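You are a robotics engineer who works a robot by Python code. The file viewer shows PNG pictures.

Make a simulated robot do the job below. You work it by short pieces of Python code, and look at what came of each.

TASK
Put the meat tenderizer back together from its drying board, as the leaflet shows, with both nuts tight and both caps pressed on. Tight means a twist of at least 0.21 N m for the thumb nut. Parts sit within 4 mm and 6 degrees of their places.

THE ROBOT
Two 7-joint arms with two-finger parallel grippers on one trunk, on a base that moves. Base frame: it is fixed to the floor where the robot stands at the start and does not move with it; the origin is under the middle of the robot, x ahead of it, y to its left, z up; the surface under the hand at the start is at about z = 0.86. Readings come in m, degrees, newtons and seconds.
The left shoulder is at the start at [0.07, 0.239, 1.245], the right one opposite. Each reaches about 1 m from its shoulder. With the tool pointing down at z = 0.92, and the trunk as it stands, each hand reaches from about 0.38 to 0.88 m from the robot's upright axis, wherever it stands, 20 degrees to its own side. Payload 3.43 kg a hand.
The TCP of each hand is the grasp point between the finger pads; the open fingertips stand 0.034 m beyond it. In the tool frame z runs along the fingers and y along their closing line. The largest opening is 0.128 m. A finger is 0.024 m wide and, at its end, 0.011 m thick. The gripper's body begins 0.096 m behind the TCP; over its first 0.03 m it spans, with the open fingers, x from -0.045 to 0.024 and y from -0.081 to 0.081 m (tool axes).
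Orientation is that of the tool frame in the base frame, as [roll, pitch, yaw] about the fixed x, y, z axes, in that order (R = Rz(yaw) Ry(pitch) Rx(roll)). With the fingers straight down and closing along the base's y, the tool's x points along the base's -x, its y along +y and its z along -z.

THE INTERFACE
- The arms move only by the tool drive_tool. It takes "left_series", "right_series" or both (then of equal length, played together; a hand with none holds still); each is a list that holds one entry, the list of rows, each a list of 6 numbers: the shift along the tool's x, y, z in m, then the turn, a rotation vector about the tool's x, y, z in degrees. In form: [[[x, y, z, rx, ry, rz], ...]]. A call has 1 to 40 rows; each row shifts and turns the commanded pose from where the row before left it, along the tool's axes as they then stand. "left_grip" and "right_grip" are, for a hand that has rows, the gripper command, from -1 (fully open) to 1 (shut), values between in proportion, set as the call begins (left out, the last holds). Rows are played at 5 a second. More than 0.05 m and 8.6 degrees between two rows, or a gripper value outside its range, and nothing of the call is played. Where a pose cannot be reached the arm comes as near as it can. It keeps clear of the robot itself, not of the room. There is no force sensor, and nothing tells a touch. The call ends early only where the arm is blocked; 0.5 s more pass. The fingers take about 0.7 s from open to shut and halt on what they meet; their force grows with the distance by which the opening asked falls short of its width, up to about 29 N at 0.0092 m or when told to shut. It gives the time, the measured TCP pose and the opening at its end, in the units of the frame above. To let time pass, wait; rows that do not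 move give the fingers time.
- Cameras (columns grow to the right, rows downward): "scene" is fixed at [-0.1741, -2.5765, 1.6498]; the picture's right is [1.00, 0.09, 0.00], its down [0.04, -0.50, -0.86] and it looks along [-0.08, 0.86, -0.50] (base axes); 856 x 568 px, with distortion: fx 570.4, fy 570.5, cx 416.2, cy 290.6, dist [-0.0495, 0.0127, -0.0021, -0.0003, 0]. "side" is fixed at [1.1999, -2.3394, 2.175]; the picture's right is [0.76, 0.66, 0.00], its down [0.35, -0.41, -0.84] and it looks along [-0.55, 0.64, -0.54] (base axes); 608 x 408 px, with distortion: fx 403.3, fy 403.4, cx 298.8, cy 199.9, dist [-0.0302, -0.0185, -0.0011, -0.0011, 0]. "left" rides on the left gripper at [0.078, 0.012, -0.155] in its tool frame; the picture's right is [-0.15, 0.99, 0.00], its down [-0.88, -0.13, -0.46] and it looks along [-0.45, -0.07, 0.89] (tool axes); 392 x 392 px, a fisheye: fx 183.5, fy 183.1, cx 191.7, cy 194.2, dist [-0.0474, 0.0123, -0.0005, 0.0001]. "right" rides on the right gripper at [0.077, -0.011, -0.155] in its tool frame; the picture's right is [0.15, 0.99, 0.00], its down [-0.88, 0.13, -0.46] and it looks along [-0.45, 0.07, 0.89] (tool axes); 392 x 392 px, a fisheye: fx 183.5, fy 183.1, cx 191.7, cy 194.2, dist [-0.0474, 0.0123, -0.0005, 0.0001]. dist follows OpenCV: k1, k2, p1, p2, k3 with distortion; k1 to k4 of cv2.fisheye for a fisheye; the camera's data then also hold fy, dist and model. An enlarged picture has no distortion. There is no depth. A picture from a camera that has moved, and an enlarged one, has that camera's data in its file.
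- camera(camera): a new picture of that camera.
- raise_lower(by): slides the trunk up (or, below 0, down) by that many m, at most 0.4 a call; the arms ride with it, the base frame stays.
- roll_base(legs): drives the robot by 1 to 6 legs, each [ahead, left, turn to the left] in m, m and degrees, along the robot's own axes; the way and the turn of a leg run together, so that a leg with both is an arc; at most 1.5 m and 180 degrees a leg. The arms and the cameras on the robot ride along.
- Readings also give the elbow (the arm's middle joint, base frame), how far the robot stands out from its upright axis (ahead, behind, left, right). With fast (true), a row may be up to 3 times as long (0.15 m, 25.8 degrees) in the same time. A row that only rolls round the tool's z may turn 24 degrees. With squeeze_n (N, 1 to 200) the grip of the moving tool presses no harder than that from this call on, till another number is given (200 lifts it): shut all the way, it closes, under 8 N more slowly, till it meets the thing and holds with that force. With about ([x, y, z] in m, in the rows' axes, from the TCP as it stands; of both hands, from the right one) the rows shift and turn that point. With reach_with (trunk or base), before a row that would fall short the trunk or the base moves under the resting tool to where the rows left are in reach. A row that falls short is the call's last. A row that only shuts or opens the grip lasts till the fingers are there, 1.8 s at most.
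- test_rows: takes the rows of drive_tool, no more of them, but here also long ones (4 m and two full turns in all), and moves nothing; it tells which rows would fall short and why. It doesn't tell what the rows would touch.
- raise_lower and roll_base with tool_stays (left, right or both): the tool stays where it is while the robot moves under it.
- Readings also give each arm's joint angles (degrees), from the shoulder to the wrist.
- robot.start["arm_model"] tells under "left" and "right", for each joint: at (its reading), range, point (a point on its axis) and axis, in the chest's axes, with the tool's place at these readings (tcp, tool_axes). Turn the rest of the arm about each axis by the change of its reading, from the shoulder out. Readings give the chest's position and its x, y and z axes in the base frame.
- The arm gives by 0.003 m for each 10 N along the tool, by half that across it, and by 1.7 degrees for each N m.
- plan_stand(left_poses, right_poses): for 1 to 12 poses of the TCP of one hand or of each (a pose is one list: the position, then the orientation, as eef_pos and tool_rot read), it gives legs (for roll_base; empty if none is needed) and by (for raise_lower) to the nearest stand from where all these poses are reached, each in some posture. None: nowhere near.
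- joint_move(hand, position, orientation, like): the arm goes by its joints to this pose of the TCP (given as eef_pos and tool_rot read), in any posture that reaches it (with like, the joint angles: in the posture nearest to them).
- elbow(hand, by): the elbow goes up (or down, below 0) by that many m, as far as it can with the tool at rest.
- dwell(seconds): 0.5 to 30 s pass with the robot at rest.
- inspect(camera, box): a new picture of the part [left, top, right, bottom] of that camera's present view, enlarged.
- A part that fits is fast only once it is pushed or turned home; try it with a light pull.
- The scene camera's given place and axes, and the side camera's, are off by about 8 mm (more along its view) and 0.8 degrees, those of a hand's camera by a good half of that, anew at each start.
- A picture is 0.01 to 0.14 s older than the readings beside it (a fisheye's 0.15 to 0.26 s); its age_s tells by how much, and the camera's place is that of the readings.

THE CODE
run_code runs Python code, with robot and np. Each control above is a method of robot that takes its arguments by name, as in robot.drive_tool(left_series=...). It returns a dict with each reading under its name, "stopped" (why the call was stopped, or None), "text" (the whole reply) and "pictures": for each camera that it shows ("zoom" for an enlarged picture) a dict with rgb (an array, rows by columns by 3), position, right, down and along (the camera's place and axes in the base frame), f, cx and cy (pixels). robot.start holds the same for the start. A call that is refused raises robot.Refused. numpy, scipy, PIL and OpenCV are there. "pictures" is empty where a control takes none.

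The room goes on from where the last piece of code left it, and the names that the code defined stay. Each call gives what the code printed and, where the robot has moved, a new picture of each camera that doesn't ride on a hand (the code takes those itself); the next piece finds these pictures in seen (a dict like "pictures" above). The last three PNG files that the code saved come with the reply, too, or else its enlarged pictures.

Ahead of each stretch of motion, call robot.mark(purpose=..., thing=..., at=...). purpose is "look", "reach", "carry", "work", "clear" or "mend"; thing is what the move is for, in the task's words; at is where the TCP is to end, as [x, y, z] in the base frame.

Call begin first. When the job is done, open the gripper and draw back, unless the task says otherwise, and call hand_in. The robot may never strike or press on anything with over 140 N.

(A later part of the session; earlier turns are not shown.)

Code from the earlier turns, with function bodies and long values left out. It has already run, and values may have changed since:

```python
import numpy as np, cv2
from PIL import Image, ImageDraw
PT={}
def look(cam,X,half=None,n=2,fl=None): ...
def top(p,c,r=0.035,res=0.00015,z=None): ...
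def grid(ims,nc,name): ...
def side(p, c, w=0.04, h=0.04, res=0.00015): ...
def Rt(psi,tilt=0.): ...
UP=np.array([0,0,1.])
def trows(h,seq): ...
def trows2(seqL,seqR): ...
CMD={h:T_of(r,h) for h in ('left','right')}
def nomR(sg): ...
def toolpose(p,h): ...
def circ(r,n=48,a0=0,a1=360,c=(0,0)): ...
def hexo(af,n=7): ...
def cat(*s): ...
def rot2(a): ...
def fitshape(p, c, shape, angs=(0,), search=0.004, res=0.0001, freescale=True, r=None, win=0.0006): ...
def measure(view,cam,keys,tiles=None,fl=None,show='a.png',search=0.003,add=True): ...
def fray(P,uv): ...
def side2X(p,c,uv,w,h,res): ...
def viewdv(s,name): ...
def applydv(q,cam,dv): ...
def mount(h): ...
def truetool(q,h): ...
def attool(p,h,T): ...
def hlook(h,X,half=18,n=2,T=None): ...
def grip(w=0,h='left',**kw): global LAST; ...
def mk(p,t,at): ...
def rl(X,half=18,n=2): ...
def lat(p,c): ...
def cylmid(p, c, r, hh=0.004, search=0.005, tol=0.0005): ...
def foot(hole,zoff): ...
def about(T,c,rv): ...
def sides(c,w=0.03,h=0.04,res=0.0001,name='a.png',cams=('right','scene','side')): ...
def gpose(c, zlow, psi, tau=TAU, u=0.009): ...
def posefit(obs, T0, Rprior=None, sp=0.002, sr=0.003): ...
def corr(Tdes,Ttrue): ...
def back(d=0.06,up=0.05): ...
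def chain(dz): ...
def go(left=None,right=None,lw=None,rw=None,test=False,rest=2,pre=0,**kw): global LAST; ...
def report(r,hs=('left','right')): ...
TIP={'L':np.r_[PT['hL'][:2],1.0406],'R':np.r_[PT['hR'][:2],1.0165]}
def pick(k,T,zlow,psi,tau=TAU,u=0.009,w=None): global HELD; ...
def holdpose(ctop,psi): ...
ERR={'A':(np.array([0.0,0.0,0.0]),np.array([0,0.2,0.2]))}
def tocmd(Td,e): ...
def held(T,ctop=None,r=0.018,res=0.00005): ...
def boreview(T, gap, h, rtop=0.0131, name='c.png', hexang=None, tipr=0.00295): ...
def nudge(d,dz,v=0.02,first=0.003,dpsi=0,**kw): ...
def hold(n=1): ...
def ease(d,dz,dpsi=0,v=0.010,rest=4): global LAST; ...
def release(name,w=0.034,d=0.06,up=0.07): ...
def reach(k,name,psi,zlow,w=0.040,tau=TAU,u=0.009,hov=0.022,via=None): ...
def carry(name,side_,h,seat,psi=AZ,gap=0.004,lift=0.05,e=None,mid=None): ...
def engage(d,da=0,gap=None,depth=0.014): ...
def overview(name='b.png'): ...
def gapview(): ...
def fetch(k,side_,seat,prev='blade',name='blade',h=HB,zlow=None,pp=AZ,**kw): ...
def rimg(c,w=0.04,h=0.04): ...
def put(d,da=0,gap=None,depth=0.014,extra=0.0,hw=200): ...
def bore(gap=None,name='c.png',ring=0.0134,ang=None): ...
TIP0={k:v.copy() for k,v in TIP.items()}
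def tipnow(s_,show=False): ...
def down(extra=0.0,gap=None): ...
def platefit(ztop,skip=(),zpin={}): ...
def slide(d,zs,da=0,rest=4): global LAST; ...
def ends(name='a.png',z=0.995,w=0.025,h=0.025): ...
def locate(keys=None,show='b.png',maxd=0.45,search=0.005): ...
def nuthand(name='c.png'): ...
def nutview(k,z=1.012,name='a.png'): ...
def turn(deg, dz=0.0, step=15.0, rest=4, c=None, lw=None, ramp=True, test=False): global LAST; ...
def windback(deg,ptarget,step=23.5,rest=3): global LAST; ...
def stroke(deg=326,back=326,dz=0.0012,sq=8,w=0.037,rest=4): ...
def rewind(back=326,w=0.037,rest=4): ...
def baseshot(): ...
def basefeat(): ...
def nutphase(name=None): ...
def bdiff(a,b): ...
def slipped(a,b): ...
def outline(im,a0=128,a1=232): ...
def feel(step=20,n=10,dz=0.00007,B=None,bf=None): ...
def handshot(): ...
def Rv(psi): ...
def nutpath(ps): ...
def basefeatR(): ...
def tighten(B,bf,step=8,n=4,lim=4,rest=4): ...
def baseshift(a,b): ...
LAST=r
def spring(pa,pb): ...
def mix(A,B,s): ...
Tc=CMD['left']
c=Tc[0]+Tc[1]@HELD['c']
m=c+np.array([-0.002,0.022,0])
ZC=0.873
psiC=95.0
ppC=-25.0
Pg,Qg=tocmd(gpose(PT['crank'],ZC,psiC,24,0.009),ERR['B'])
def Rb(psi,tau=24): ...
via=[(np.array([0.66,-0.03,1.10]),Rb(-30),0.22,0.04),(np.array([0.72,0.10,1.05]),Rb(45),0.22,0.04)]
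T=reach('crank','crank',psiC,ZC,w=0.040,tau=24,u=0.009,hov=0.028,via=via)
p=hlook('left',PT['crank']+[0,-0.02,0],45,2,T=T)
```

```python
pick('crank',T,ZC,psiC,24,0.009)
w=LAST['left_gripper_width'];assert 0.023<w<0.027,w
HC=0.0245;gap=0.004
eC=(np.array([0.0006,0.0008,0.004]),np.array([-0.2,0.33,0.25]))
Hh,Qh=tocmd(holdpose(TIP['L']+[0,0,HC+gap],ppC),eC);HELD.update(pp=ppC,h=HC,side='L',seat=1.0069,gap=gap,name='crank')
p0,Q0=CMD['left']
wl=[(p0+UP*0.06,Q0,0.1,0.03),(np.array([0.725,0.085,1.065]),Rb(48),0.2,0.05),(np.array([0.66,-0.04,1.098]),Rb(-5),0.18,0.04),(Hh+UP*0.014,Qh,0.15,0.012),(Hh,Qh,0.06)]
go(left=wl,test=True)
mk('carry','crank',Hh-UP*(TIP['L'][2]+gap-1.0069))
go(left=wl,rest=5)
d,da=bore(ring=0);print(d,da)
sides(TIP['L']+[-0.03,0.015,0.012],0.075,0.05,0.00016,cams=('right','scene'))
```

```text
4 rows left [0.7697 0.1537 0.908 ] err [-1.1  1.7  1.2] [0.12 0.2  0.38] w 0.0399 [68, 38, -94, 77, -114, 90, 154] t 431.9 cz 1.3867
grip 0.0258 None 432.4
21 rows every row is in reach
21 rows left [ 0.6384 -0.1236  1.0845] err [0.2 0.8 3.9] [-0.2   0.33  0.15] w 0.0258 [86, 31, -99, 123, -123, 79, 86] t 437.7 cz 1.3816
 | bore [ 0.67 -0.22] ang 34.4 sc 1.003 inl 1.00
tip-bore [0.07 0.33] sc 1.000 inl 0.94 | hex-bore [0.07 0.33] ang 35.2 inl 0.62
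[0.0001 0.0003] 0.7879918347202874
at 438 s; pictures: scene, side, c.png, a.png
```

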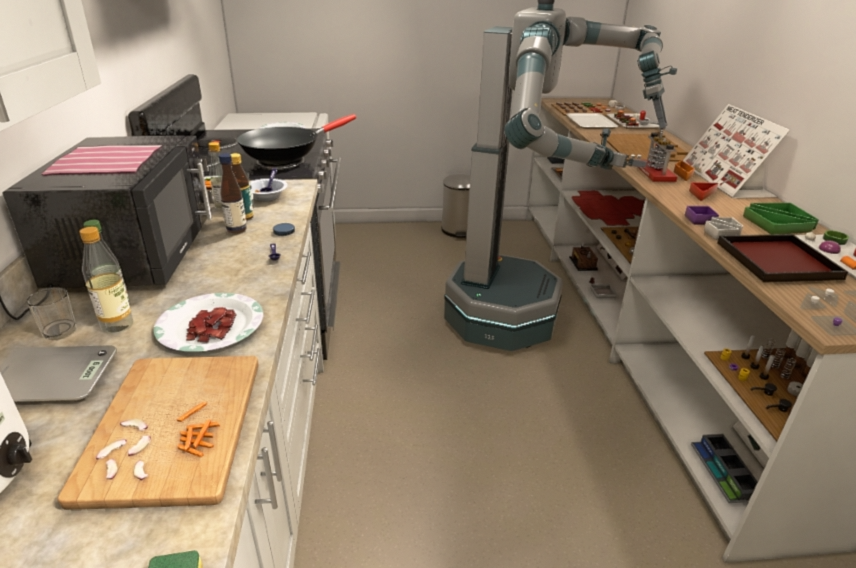

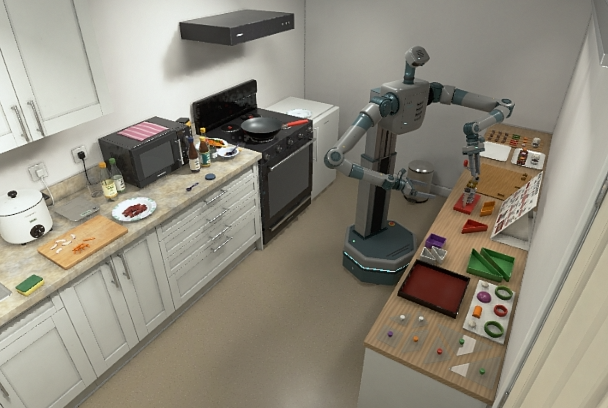

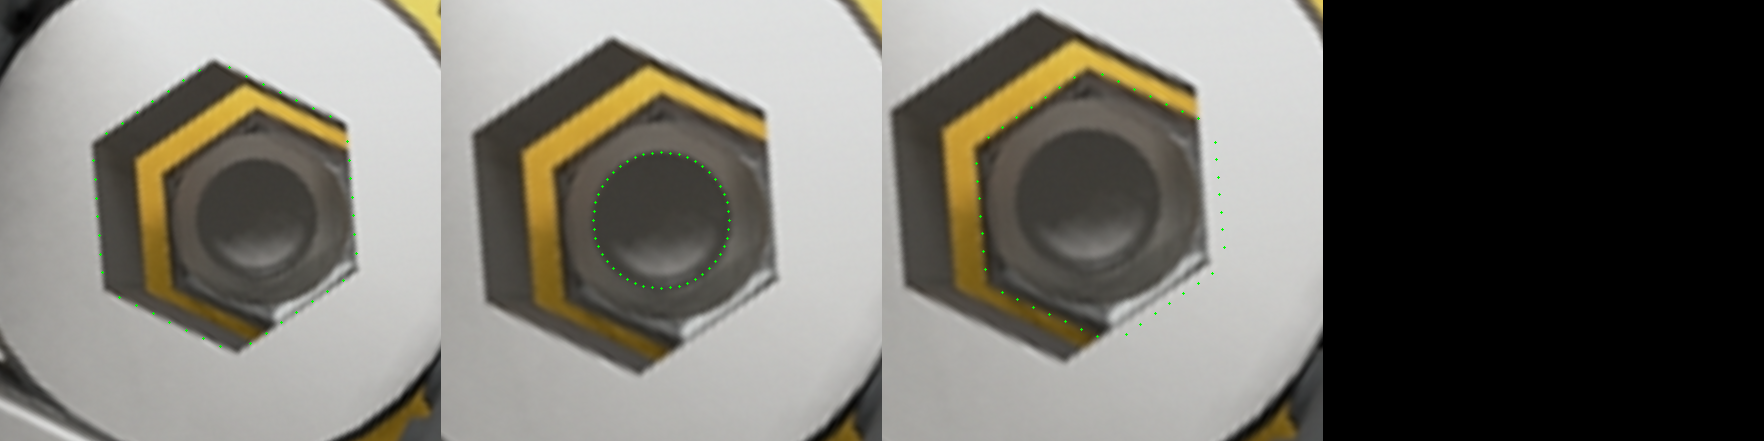

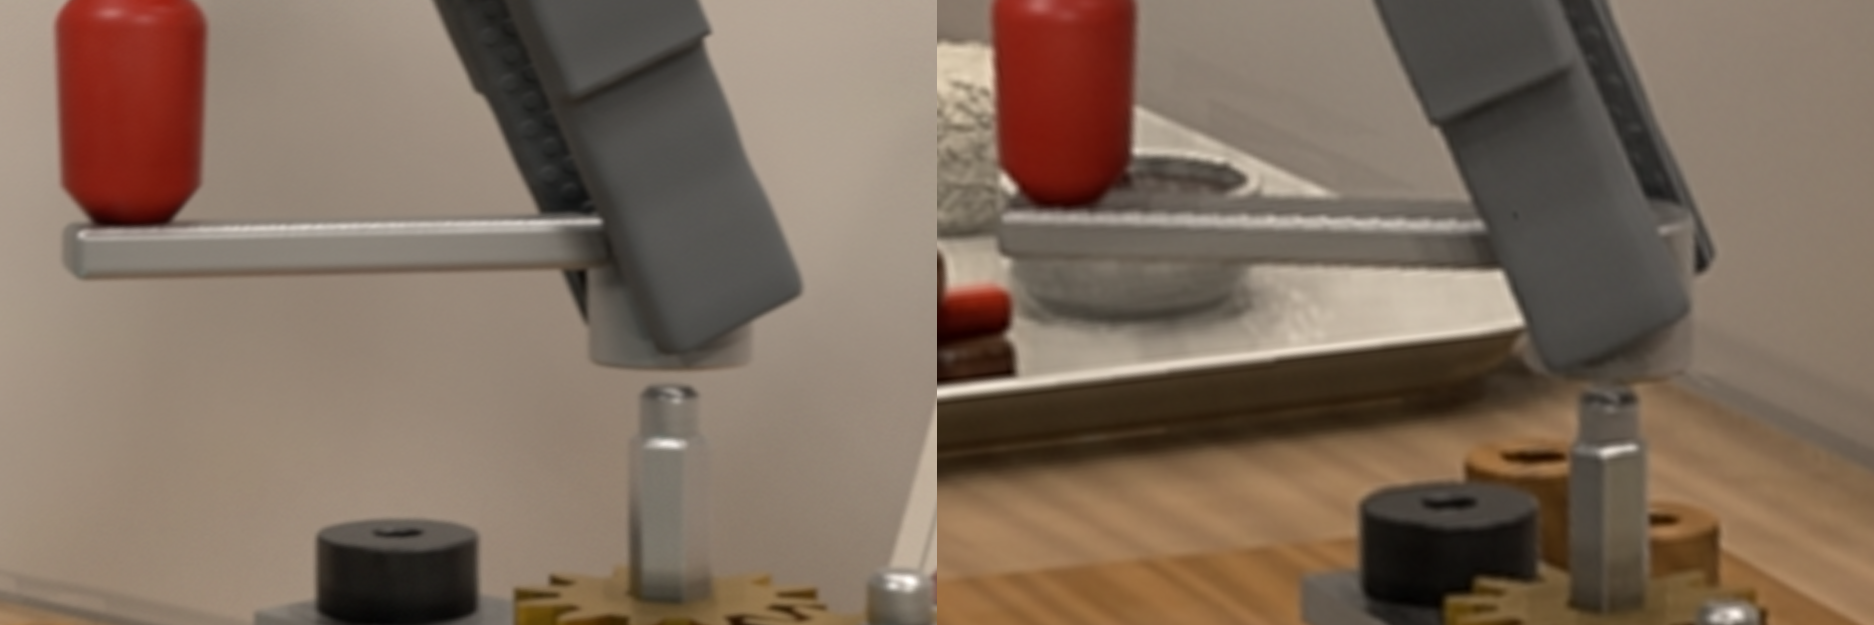

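```python
put(np.array([0.0001,0.0003]),0.7,gap=0.0039,extra=0.0005,hw=150)
```

```text
left [ 0.6386 -0.1228  1.0663] err [0.4 1.4 3.6] [-0.29  0.37  0.01] w 0.0258 [84, 31, -99, 122, -125, 79, 86] t 440.0 cz 1.3816
sank 17.9 of 17.9 mm, match 0.98
4 rows left [ 0.6388 -0.1229  1.047 ] err [0.6 1.3 3.7] [-0.29  0.37  0.01] w 0.0258 [82, 31, -100, 121, -127, 78, 86] t 441.5 cz 1.3816
at 442 s; pictures: scene, side, a.png
```

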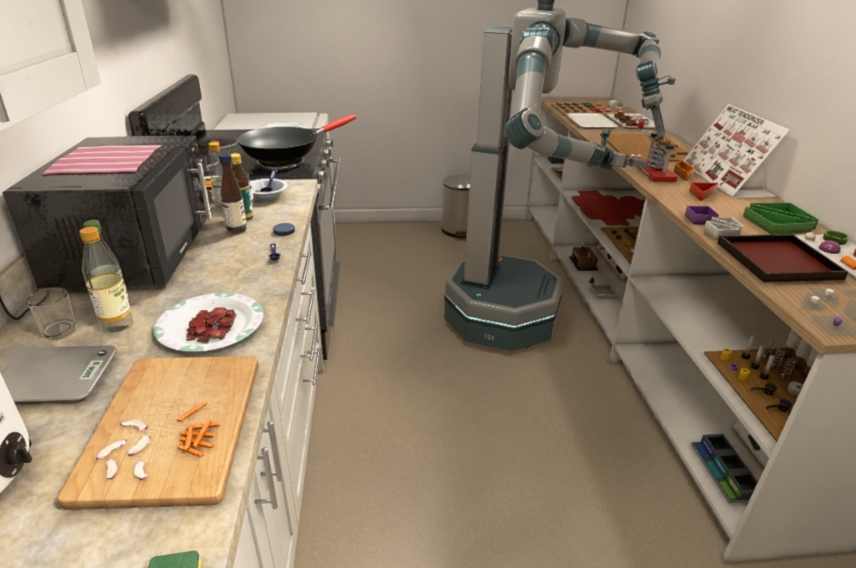

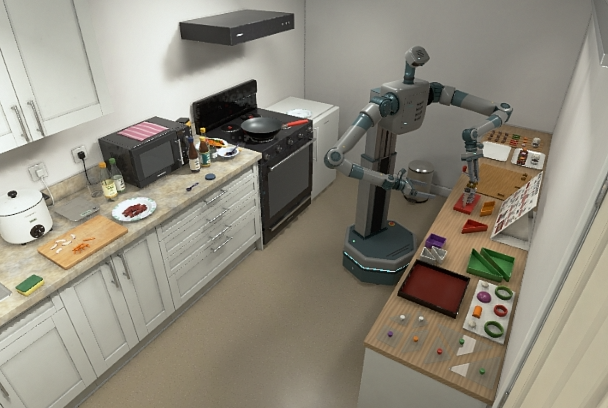

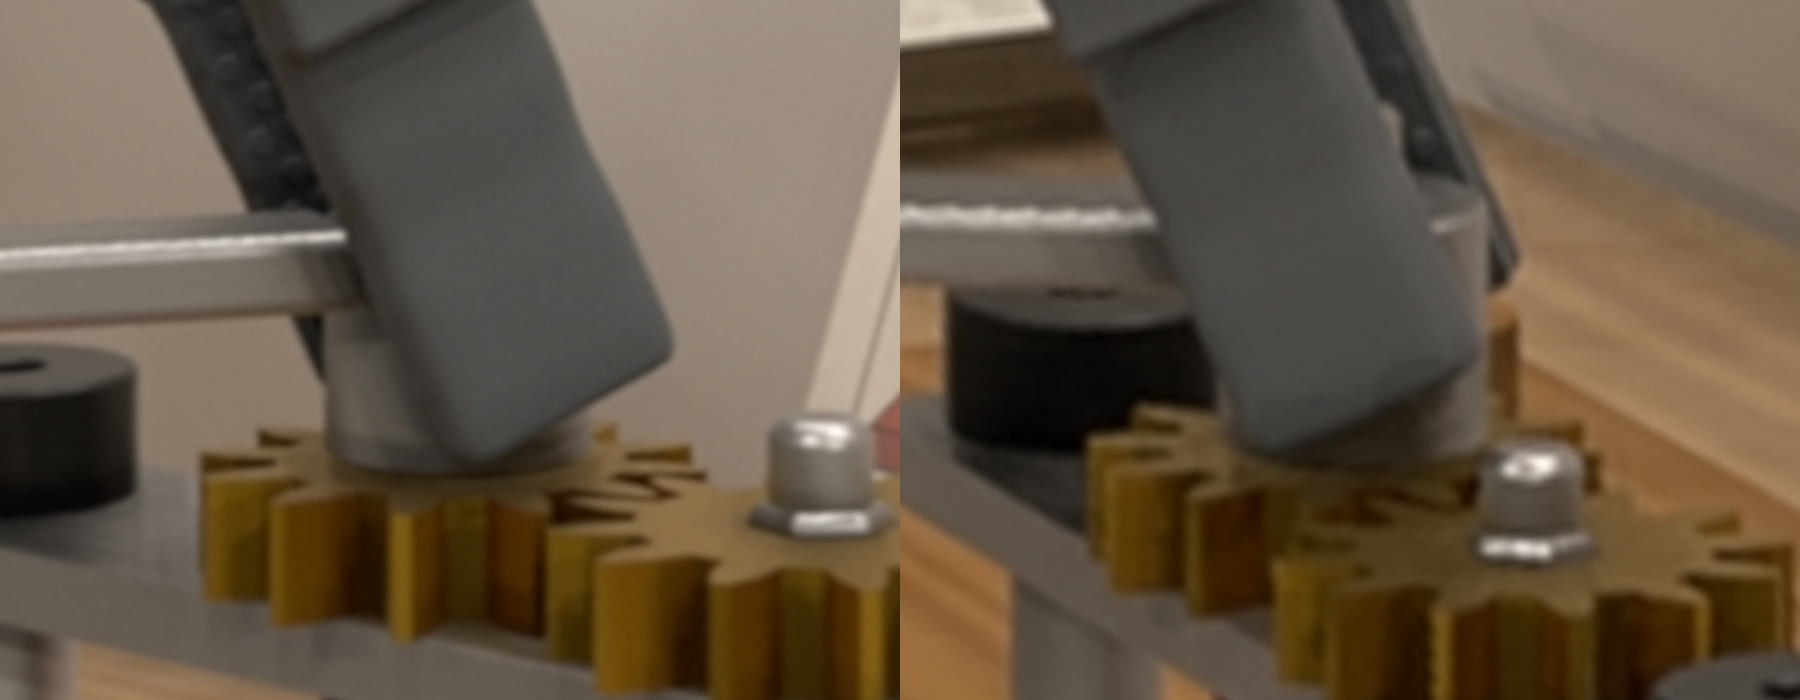

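```python
ZK=0.8715;psiK=-20.0
release('crank',w=0.034,d=0.0,up=0.045)
p0,Q0=CMD['left'];Pg,Qg=tocmd(gpose(PT['cap1'],ZK,psiK,0,0),ERR['B'])
wl=[(np.array([0.612,0.01,1.09]),mix(Q0,Qg,0.7),0.2,0.035),(Pg+UP*0.09,Qg,0.18,0.02),(Pg+UP*0.02,Qg,0.1)]
go(left=wl+[(Pg,Qg,0.05)],test=True)
mk('reach','cap',Pg);go(left=wl,lw=0.030,rest=4)
T=locate()
p=hlook('left',PT['cap1']+[0.014,0,0],30,2,T=T);Image.fromarray(top(p,PT['cap1']+[0.014,0,0],0.032,0.00008)).save('c.png')
sides(TIP['L']*[1,1,0]+[-0.02,0.0,1.025],0.09,0.055,0.00019,cams=('right','scene'))
```

```text
grip 0.0339 None 442.1
4 rows left [ 0.6395 -0.1227  1.092 ] err [1.3 1.5 3.7] [-0.16  0.2   0.09] w 0.0339 [85, 31, -98, 122, -123, 81, 85] t 443.4 cz 1.3886
14 rows every row is in reach
12 rows left [0.5985 0.0361 0.9267] err [-1.8  0.6  3.2] [-0.16  0.32  0.4 ] w 0.0301 [73, 45, -105, 114, -113, 70, 70] t 446.6 cz 1.3884
nothing seen
at 447 s; pictures: scene, side, c.png, a.png
```

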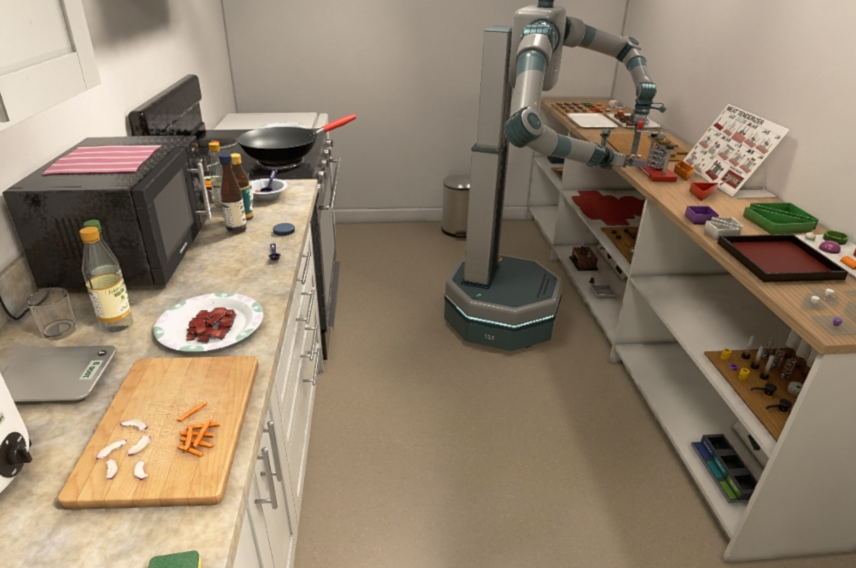

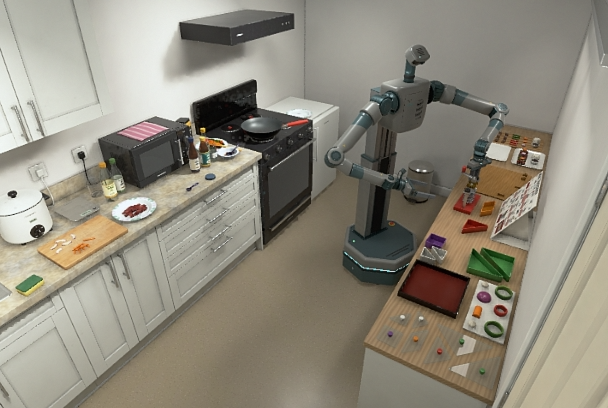

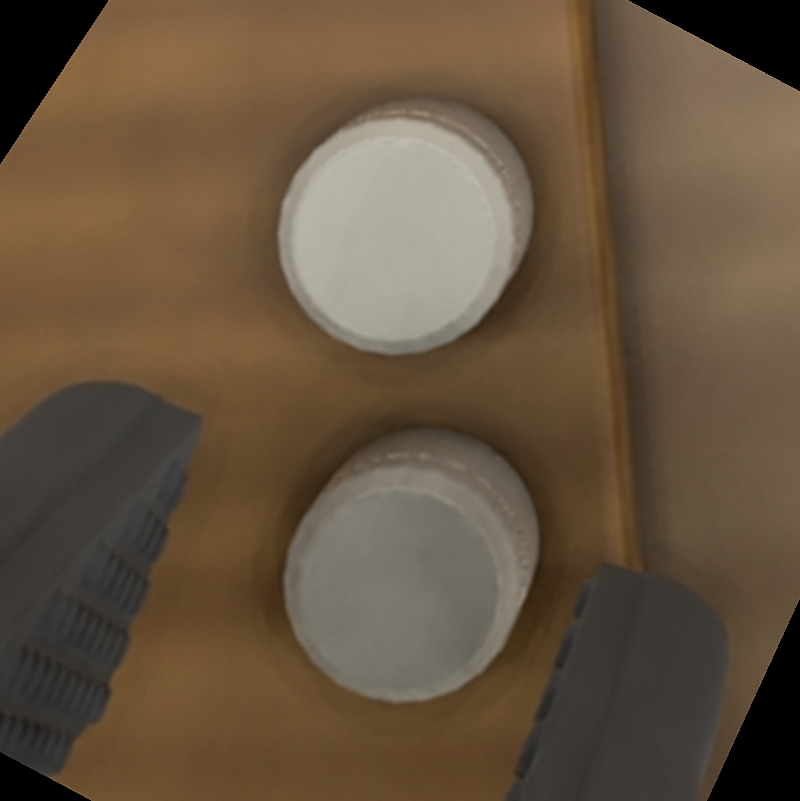

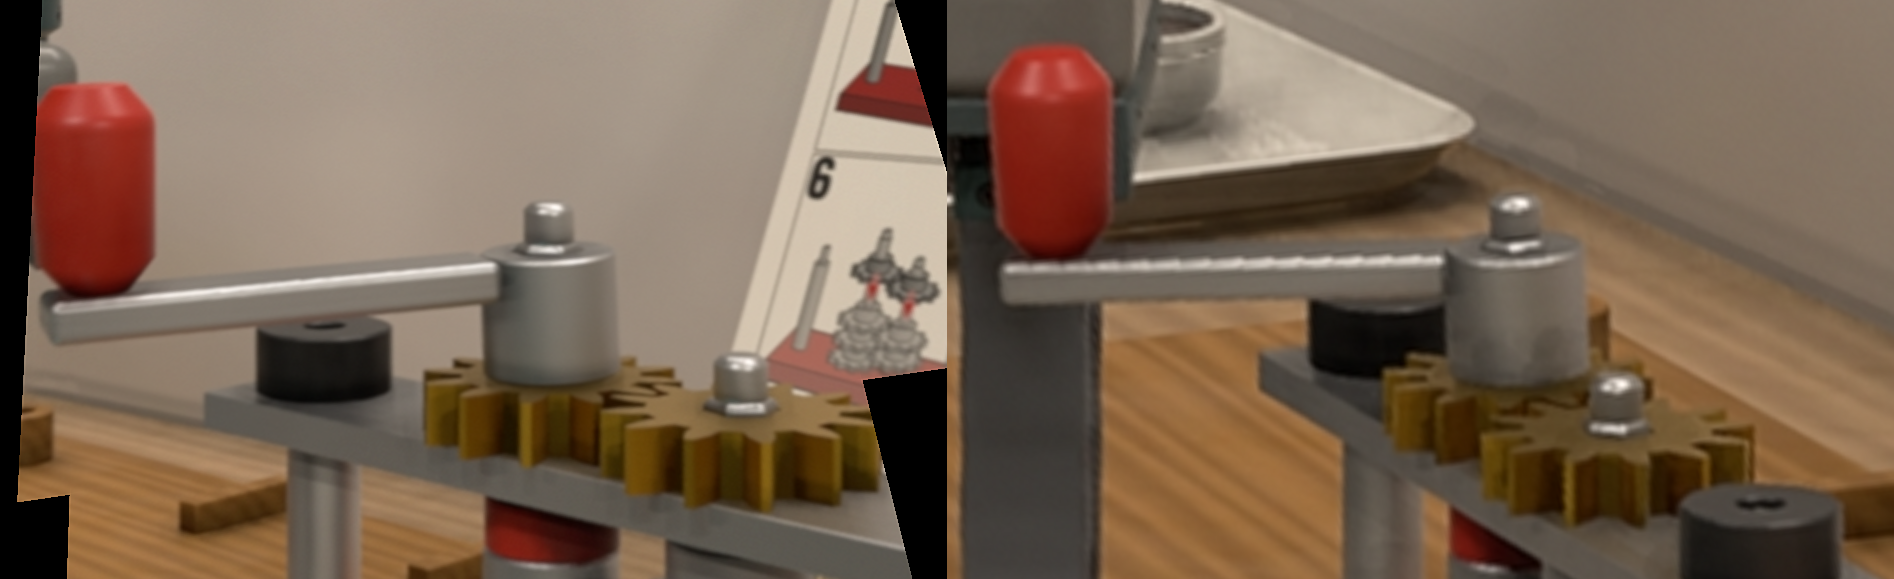

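```python
T=(T[0]+np.array([0.0013,-0.0004,0]),T[1])
pick('cap1',T,ZK,psiK,0,0)
w=LAST['left_gripper_width'];assert 0.016<w<0.020,w
HK=0.011;psP=62.0
eK=(np.array([0.0006,0.0008,0.0035]),np.array([-0.2,0.33,0.25]))
def cappath(s,gap=0.004):
    Hh,Qh=tocmd(holdpose(TIP0[s]+UP*(HK+gap),psP),eK);p0,Q0=CMD['left']
    return [(p0+UP*0.09,Q0,0.15,0.04),(np.array([0.632,0.0,1.085]),mix(Q0,Qh,0.6),0.22,0.04),(np.array([Hh[0],Hh[1],1.10]),Qh,0.18,0.016),(Hh,Qh,0.07)]
wl=cappath('R');go(left=wl,test=True)
mk('carry','cap',wl[-1][0]-UP*0.013);go(left=wl,rest=5)
def capview(s,name='a.png',dz=0.0):
    c=TIP0[s]+UP*dz;grid([side(rl(c,16,4),c,0.0256,0.024,0.00008),side(look('scene',c,n=6),c,0.0256,0.024,0.00008),side(look('side',c,n=6),c,0.0256,0.024,0.00008)],3,name)
capview('R')
Tc=CMD['left'];c=Tc[0]+Tc[1]@HELD['c'];p=hlook('left',c,20,3,T=Tc);Image.fromarray(top(p,c,0.02,0.00005)).save('c.png')
```

```text
3 rows left [0.5974 0.0369 0.9056] err [-1.2  1.8  3.5] [0.   0.19 0.53] w 0.0301 [71, 44, -106, 113, -115, 69, 70] t 447.7 cz 1.3884
grip 0.0178 None 448.2
19 rows every row is in reach
19 rows left [ 0.6513 -0.1713  1.0569] err [1.1 1.8 3.3] [-0.17 -0.03  0.25] w 0.0178 [83, 20, -94, 96, -97, 84, 153] t 453.1 cz 1.3856
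at 453 s; pictures: scene, side, a.png, c.png
```

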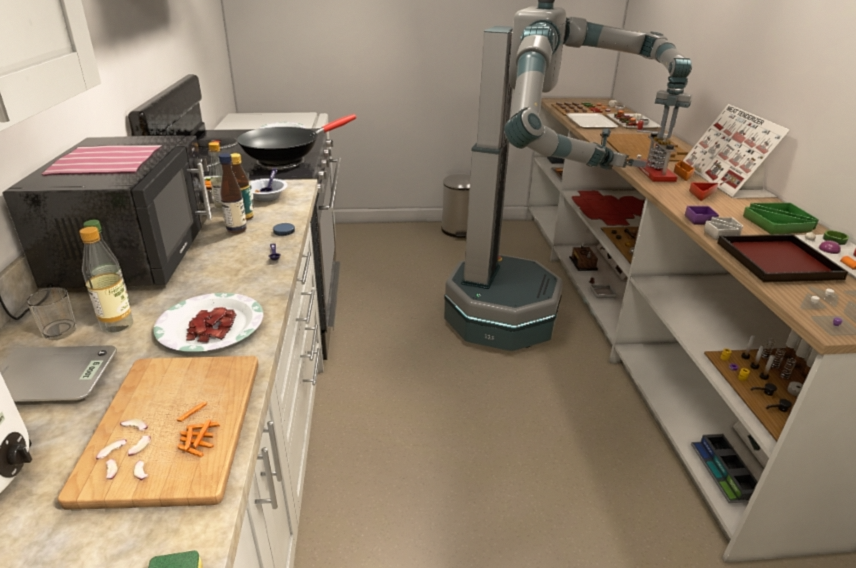

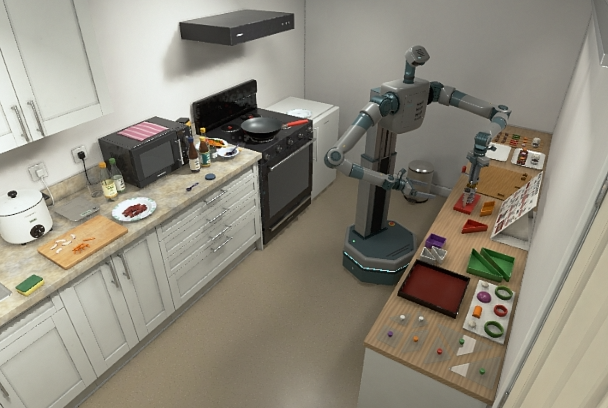

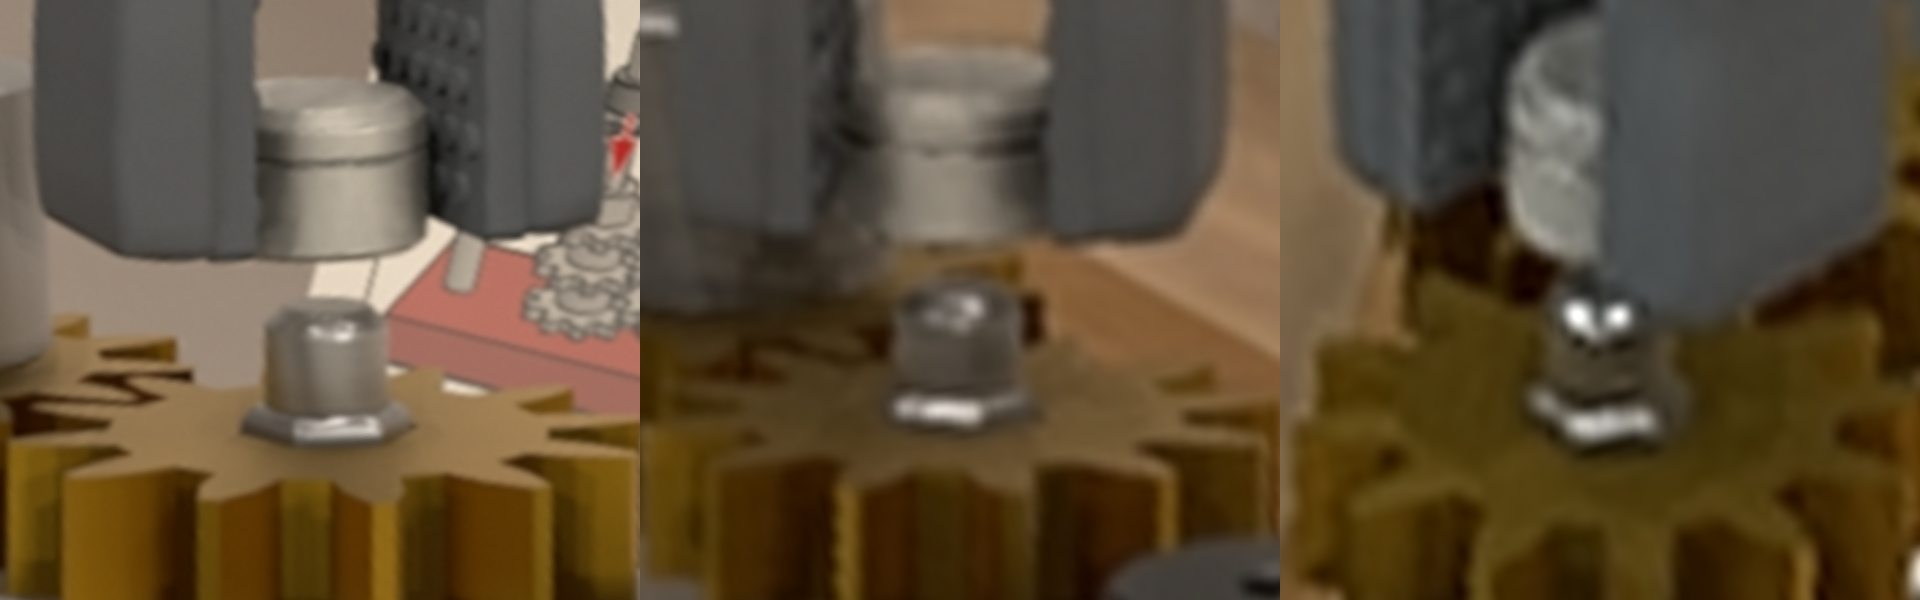

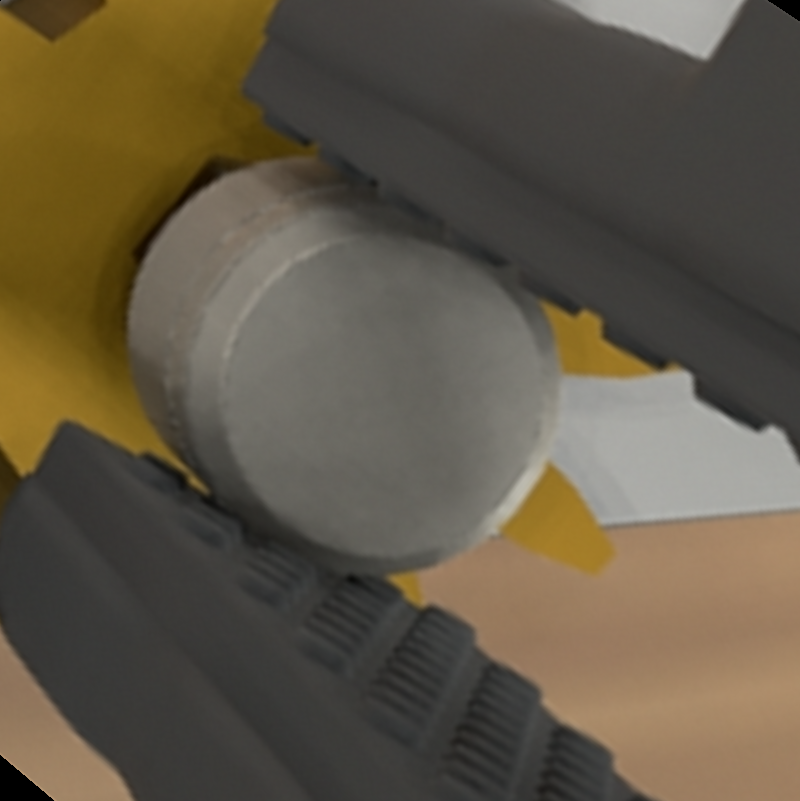

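```python
p,Q=CMD['left'];d=np.array([-0.0006,-0.0022,0])
go(left=[(p+d-UP*0.001,Q,0.02),(p+d-UP*0.0048,Q,0.015)],rest=4)
capview('R')
```

```text
2 rows left [ 0.6523 -0.1744  1.0531] err [2.7 0.9 4.3] [-0.08 -0.08  0.25] w 0.0178 [82, 20, -94, 96, -98, 83, 153] t 454.4 cz 1.3856
at 454 s; pictures: scene, side, a.png
```

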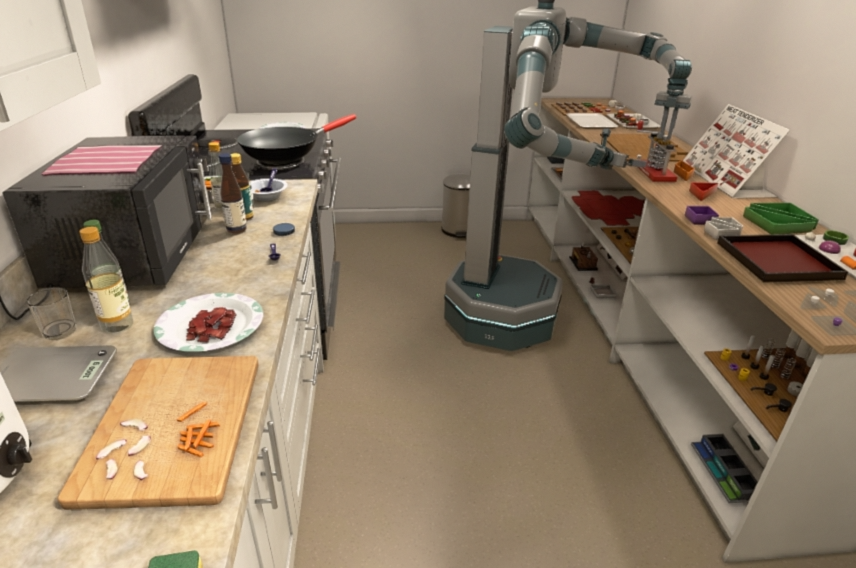

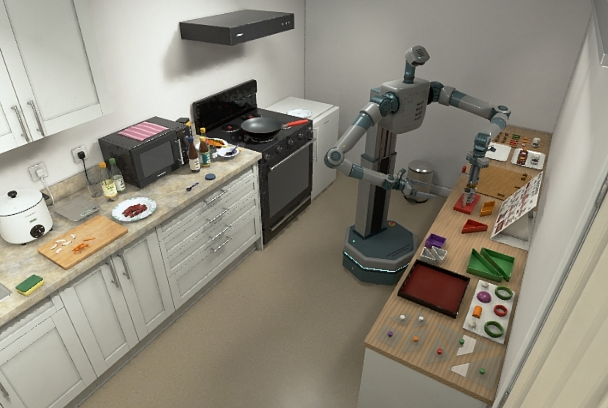

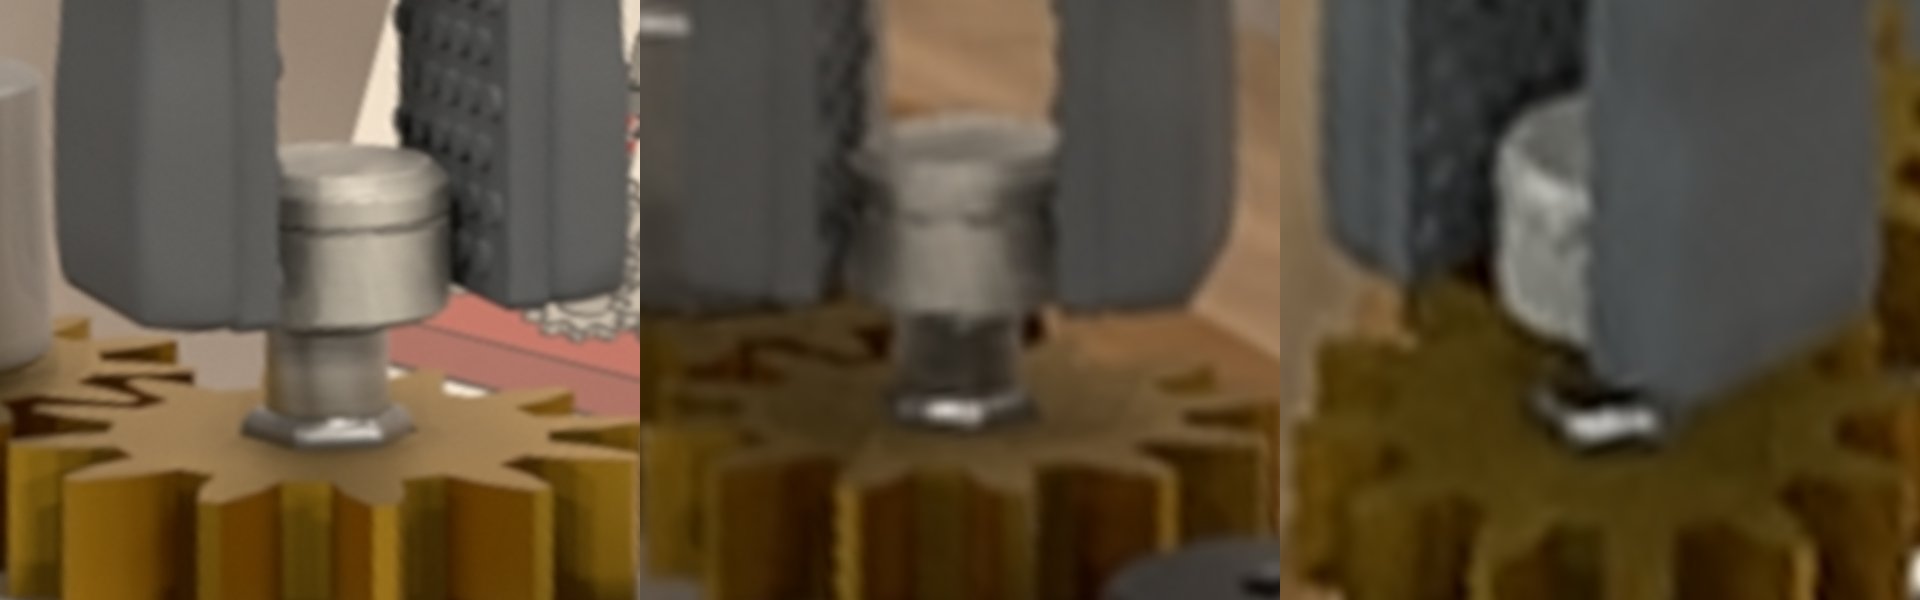

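```python
p,Q=CMD['left'];d=np.array([-0.0003,0,0])
mk('work','cap',p-UP*0.005)
go(left=[(p+d-UP*0.002,Q,0.01),(p+d-UP*0.0095,Q,0.01)],rest=4)
capview('R')
```

```text
5 rows left [ 0.6511 -0.1755  1.045 ] err [ 1.8 -0.2  5.7] [-0.21 -0.12  0.25] w 0.0178 [82, 20, -94, 96, -98, 83, 153] t 456.3 cz 1.3842
at 456 s; pictures: scene, side, a.png
```

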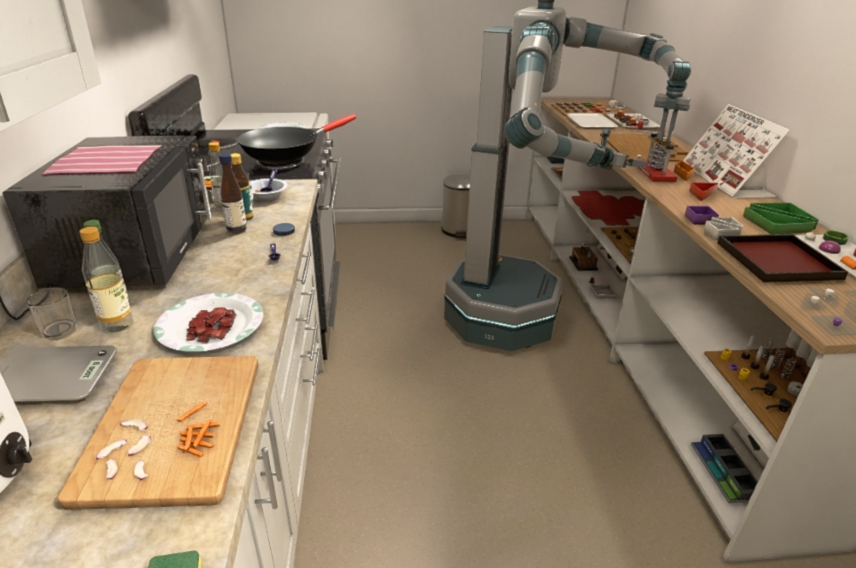

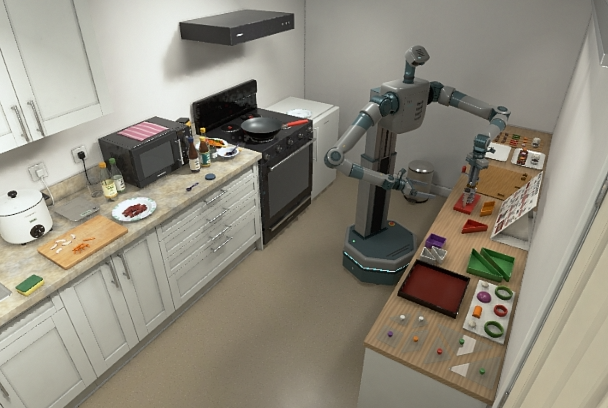

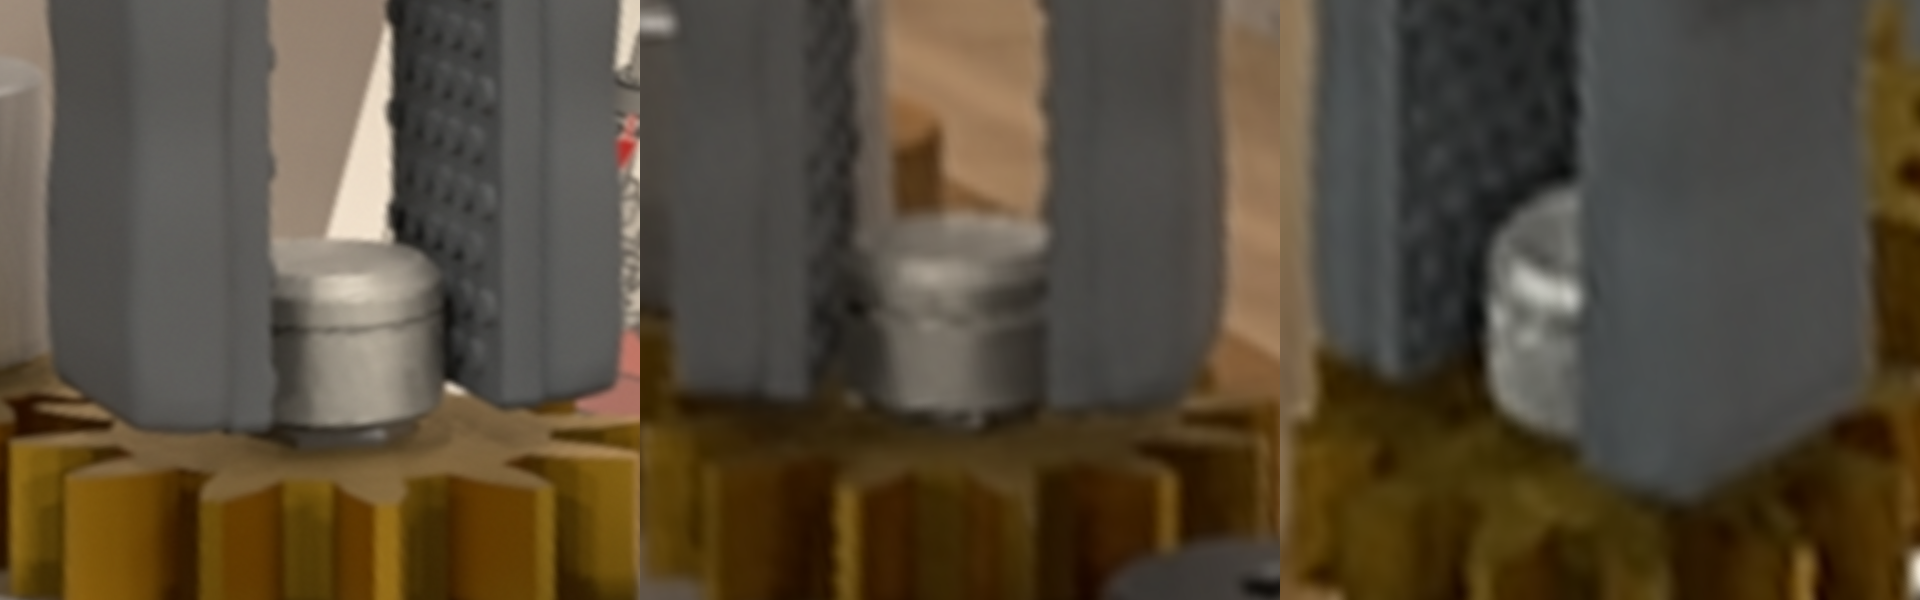

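```python
p,Q=CMD['left']
go(left=[(p-UP*0.005,Q,0.008)],rest=4)
capview('R')
```

```text
4 rows left [ 0.6515 -0.1757  1.0449] err [ 2.2 -0.4 10.6] [-0.21 -0.12  0.15] w 0.0178 [82, 20, -94, 95, -98, 83, 153] t 458.0 cz 1.3861
at 458 s; pictures: scene, side, a.png
```

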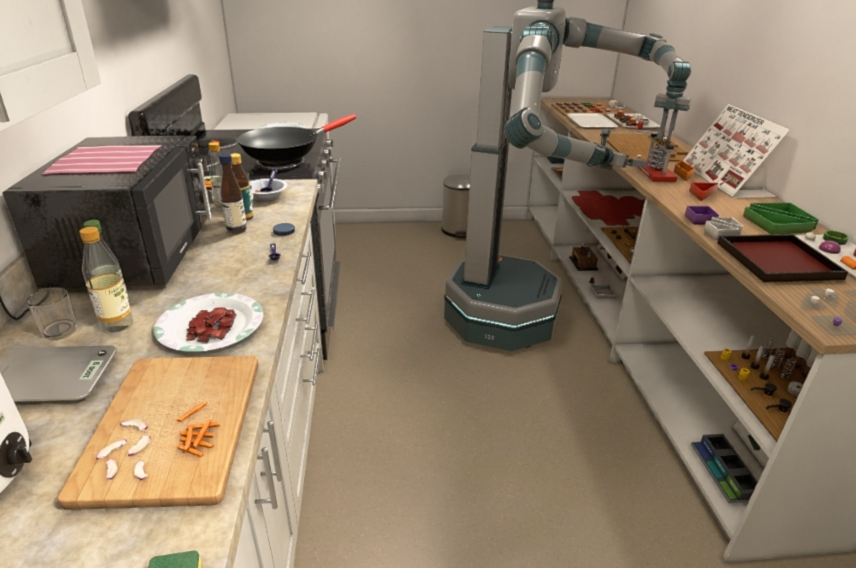

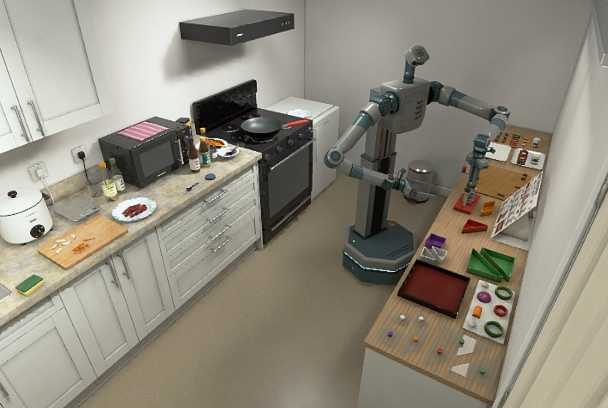

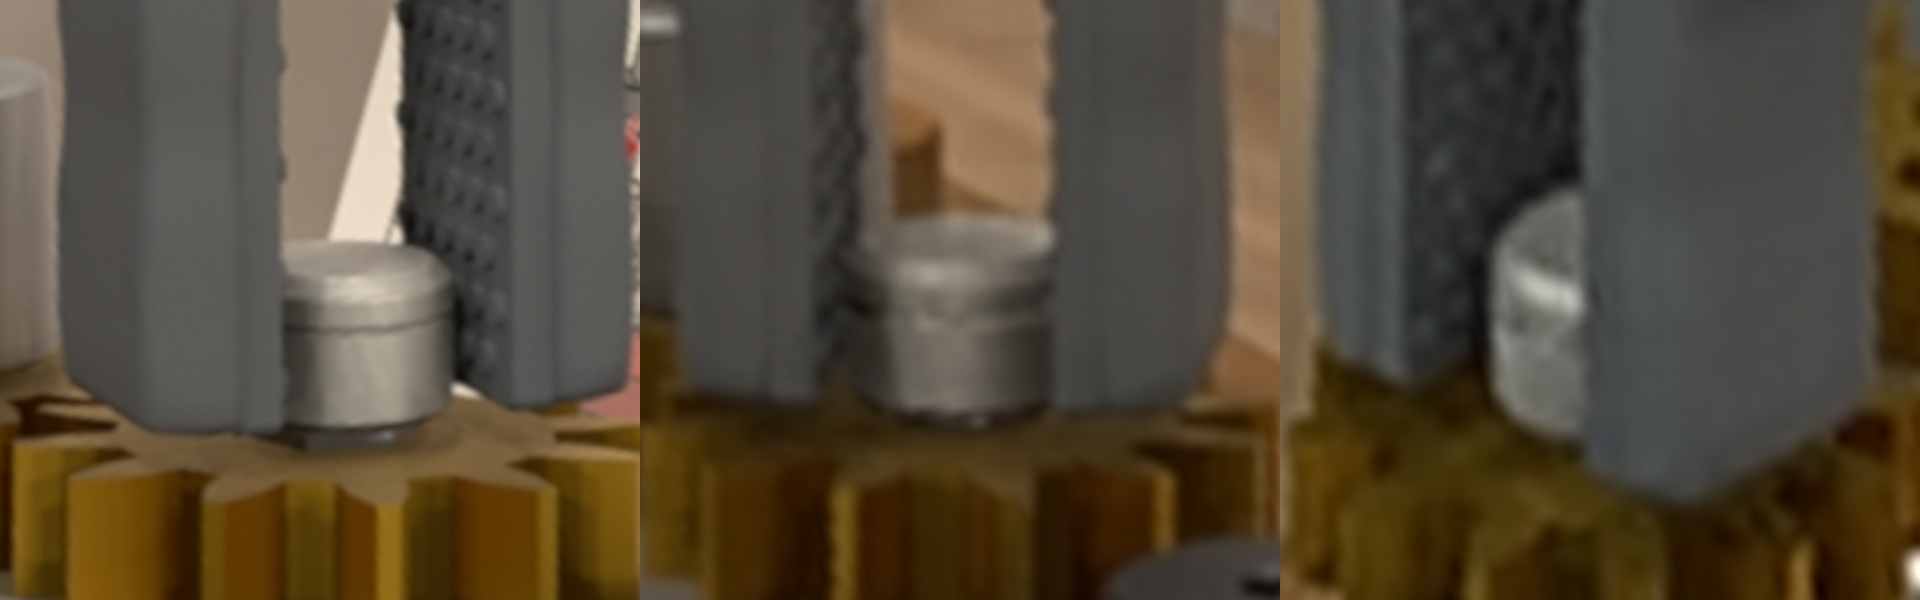

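```python
p,Q=CMD['left'];PRESS=p.copy()
go(left=[(p+UP*0.0085,Q,0.015)],rest=4)
c=TIP0['R']-UP*0.004
grid([side(rl(c,10,6),c,0.02,0.014,0.00004),side(look('scene',c,n=6),c,0.018,0.014,0.00004)],2,'a.png')
```

```text
3 rows left [ 0.6503 -0.1733  1.0461] err [1.  2.  3.3] [-0.17 -0.03  0.05] w 0.0178 [82, 20, -94, 96, -98, 83, 153] t 459.5 cz 1.3857
at 460 s; pictures: scene, side, a.png
```

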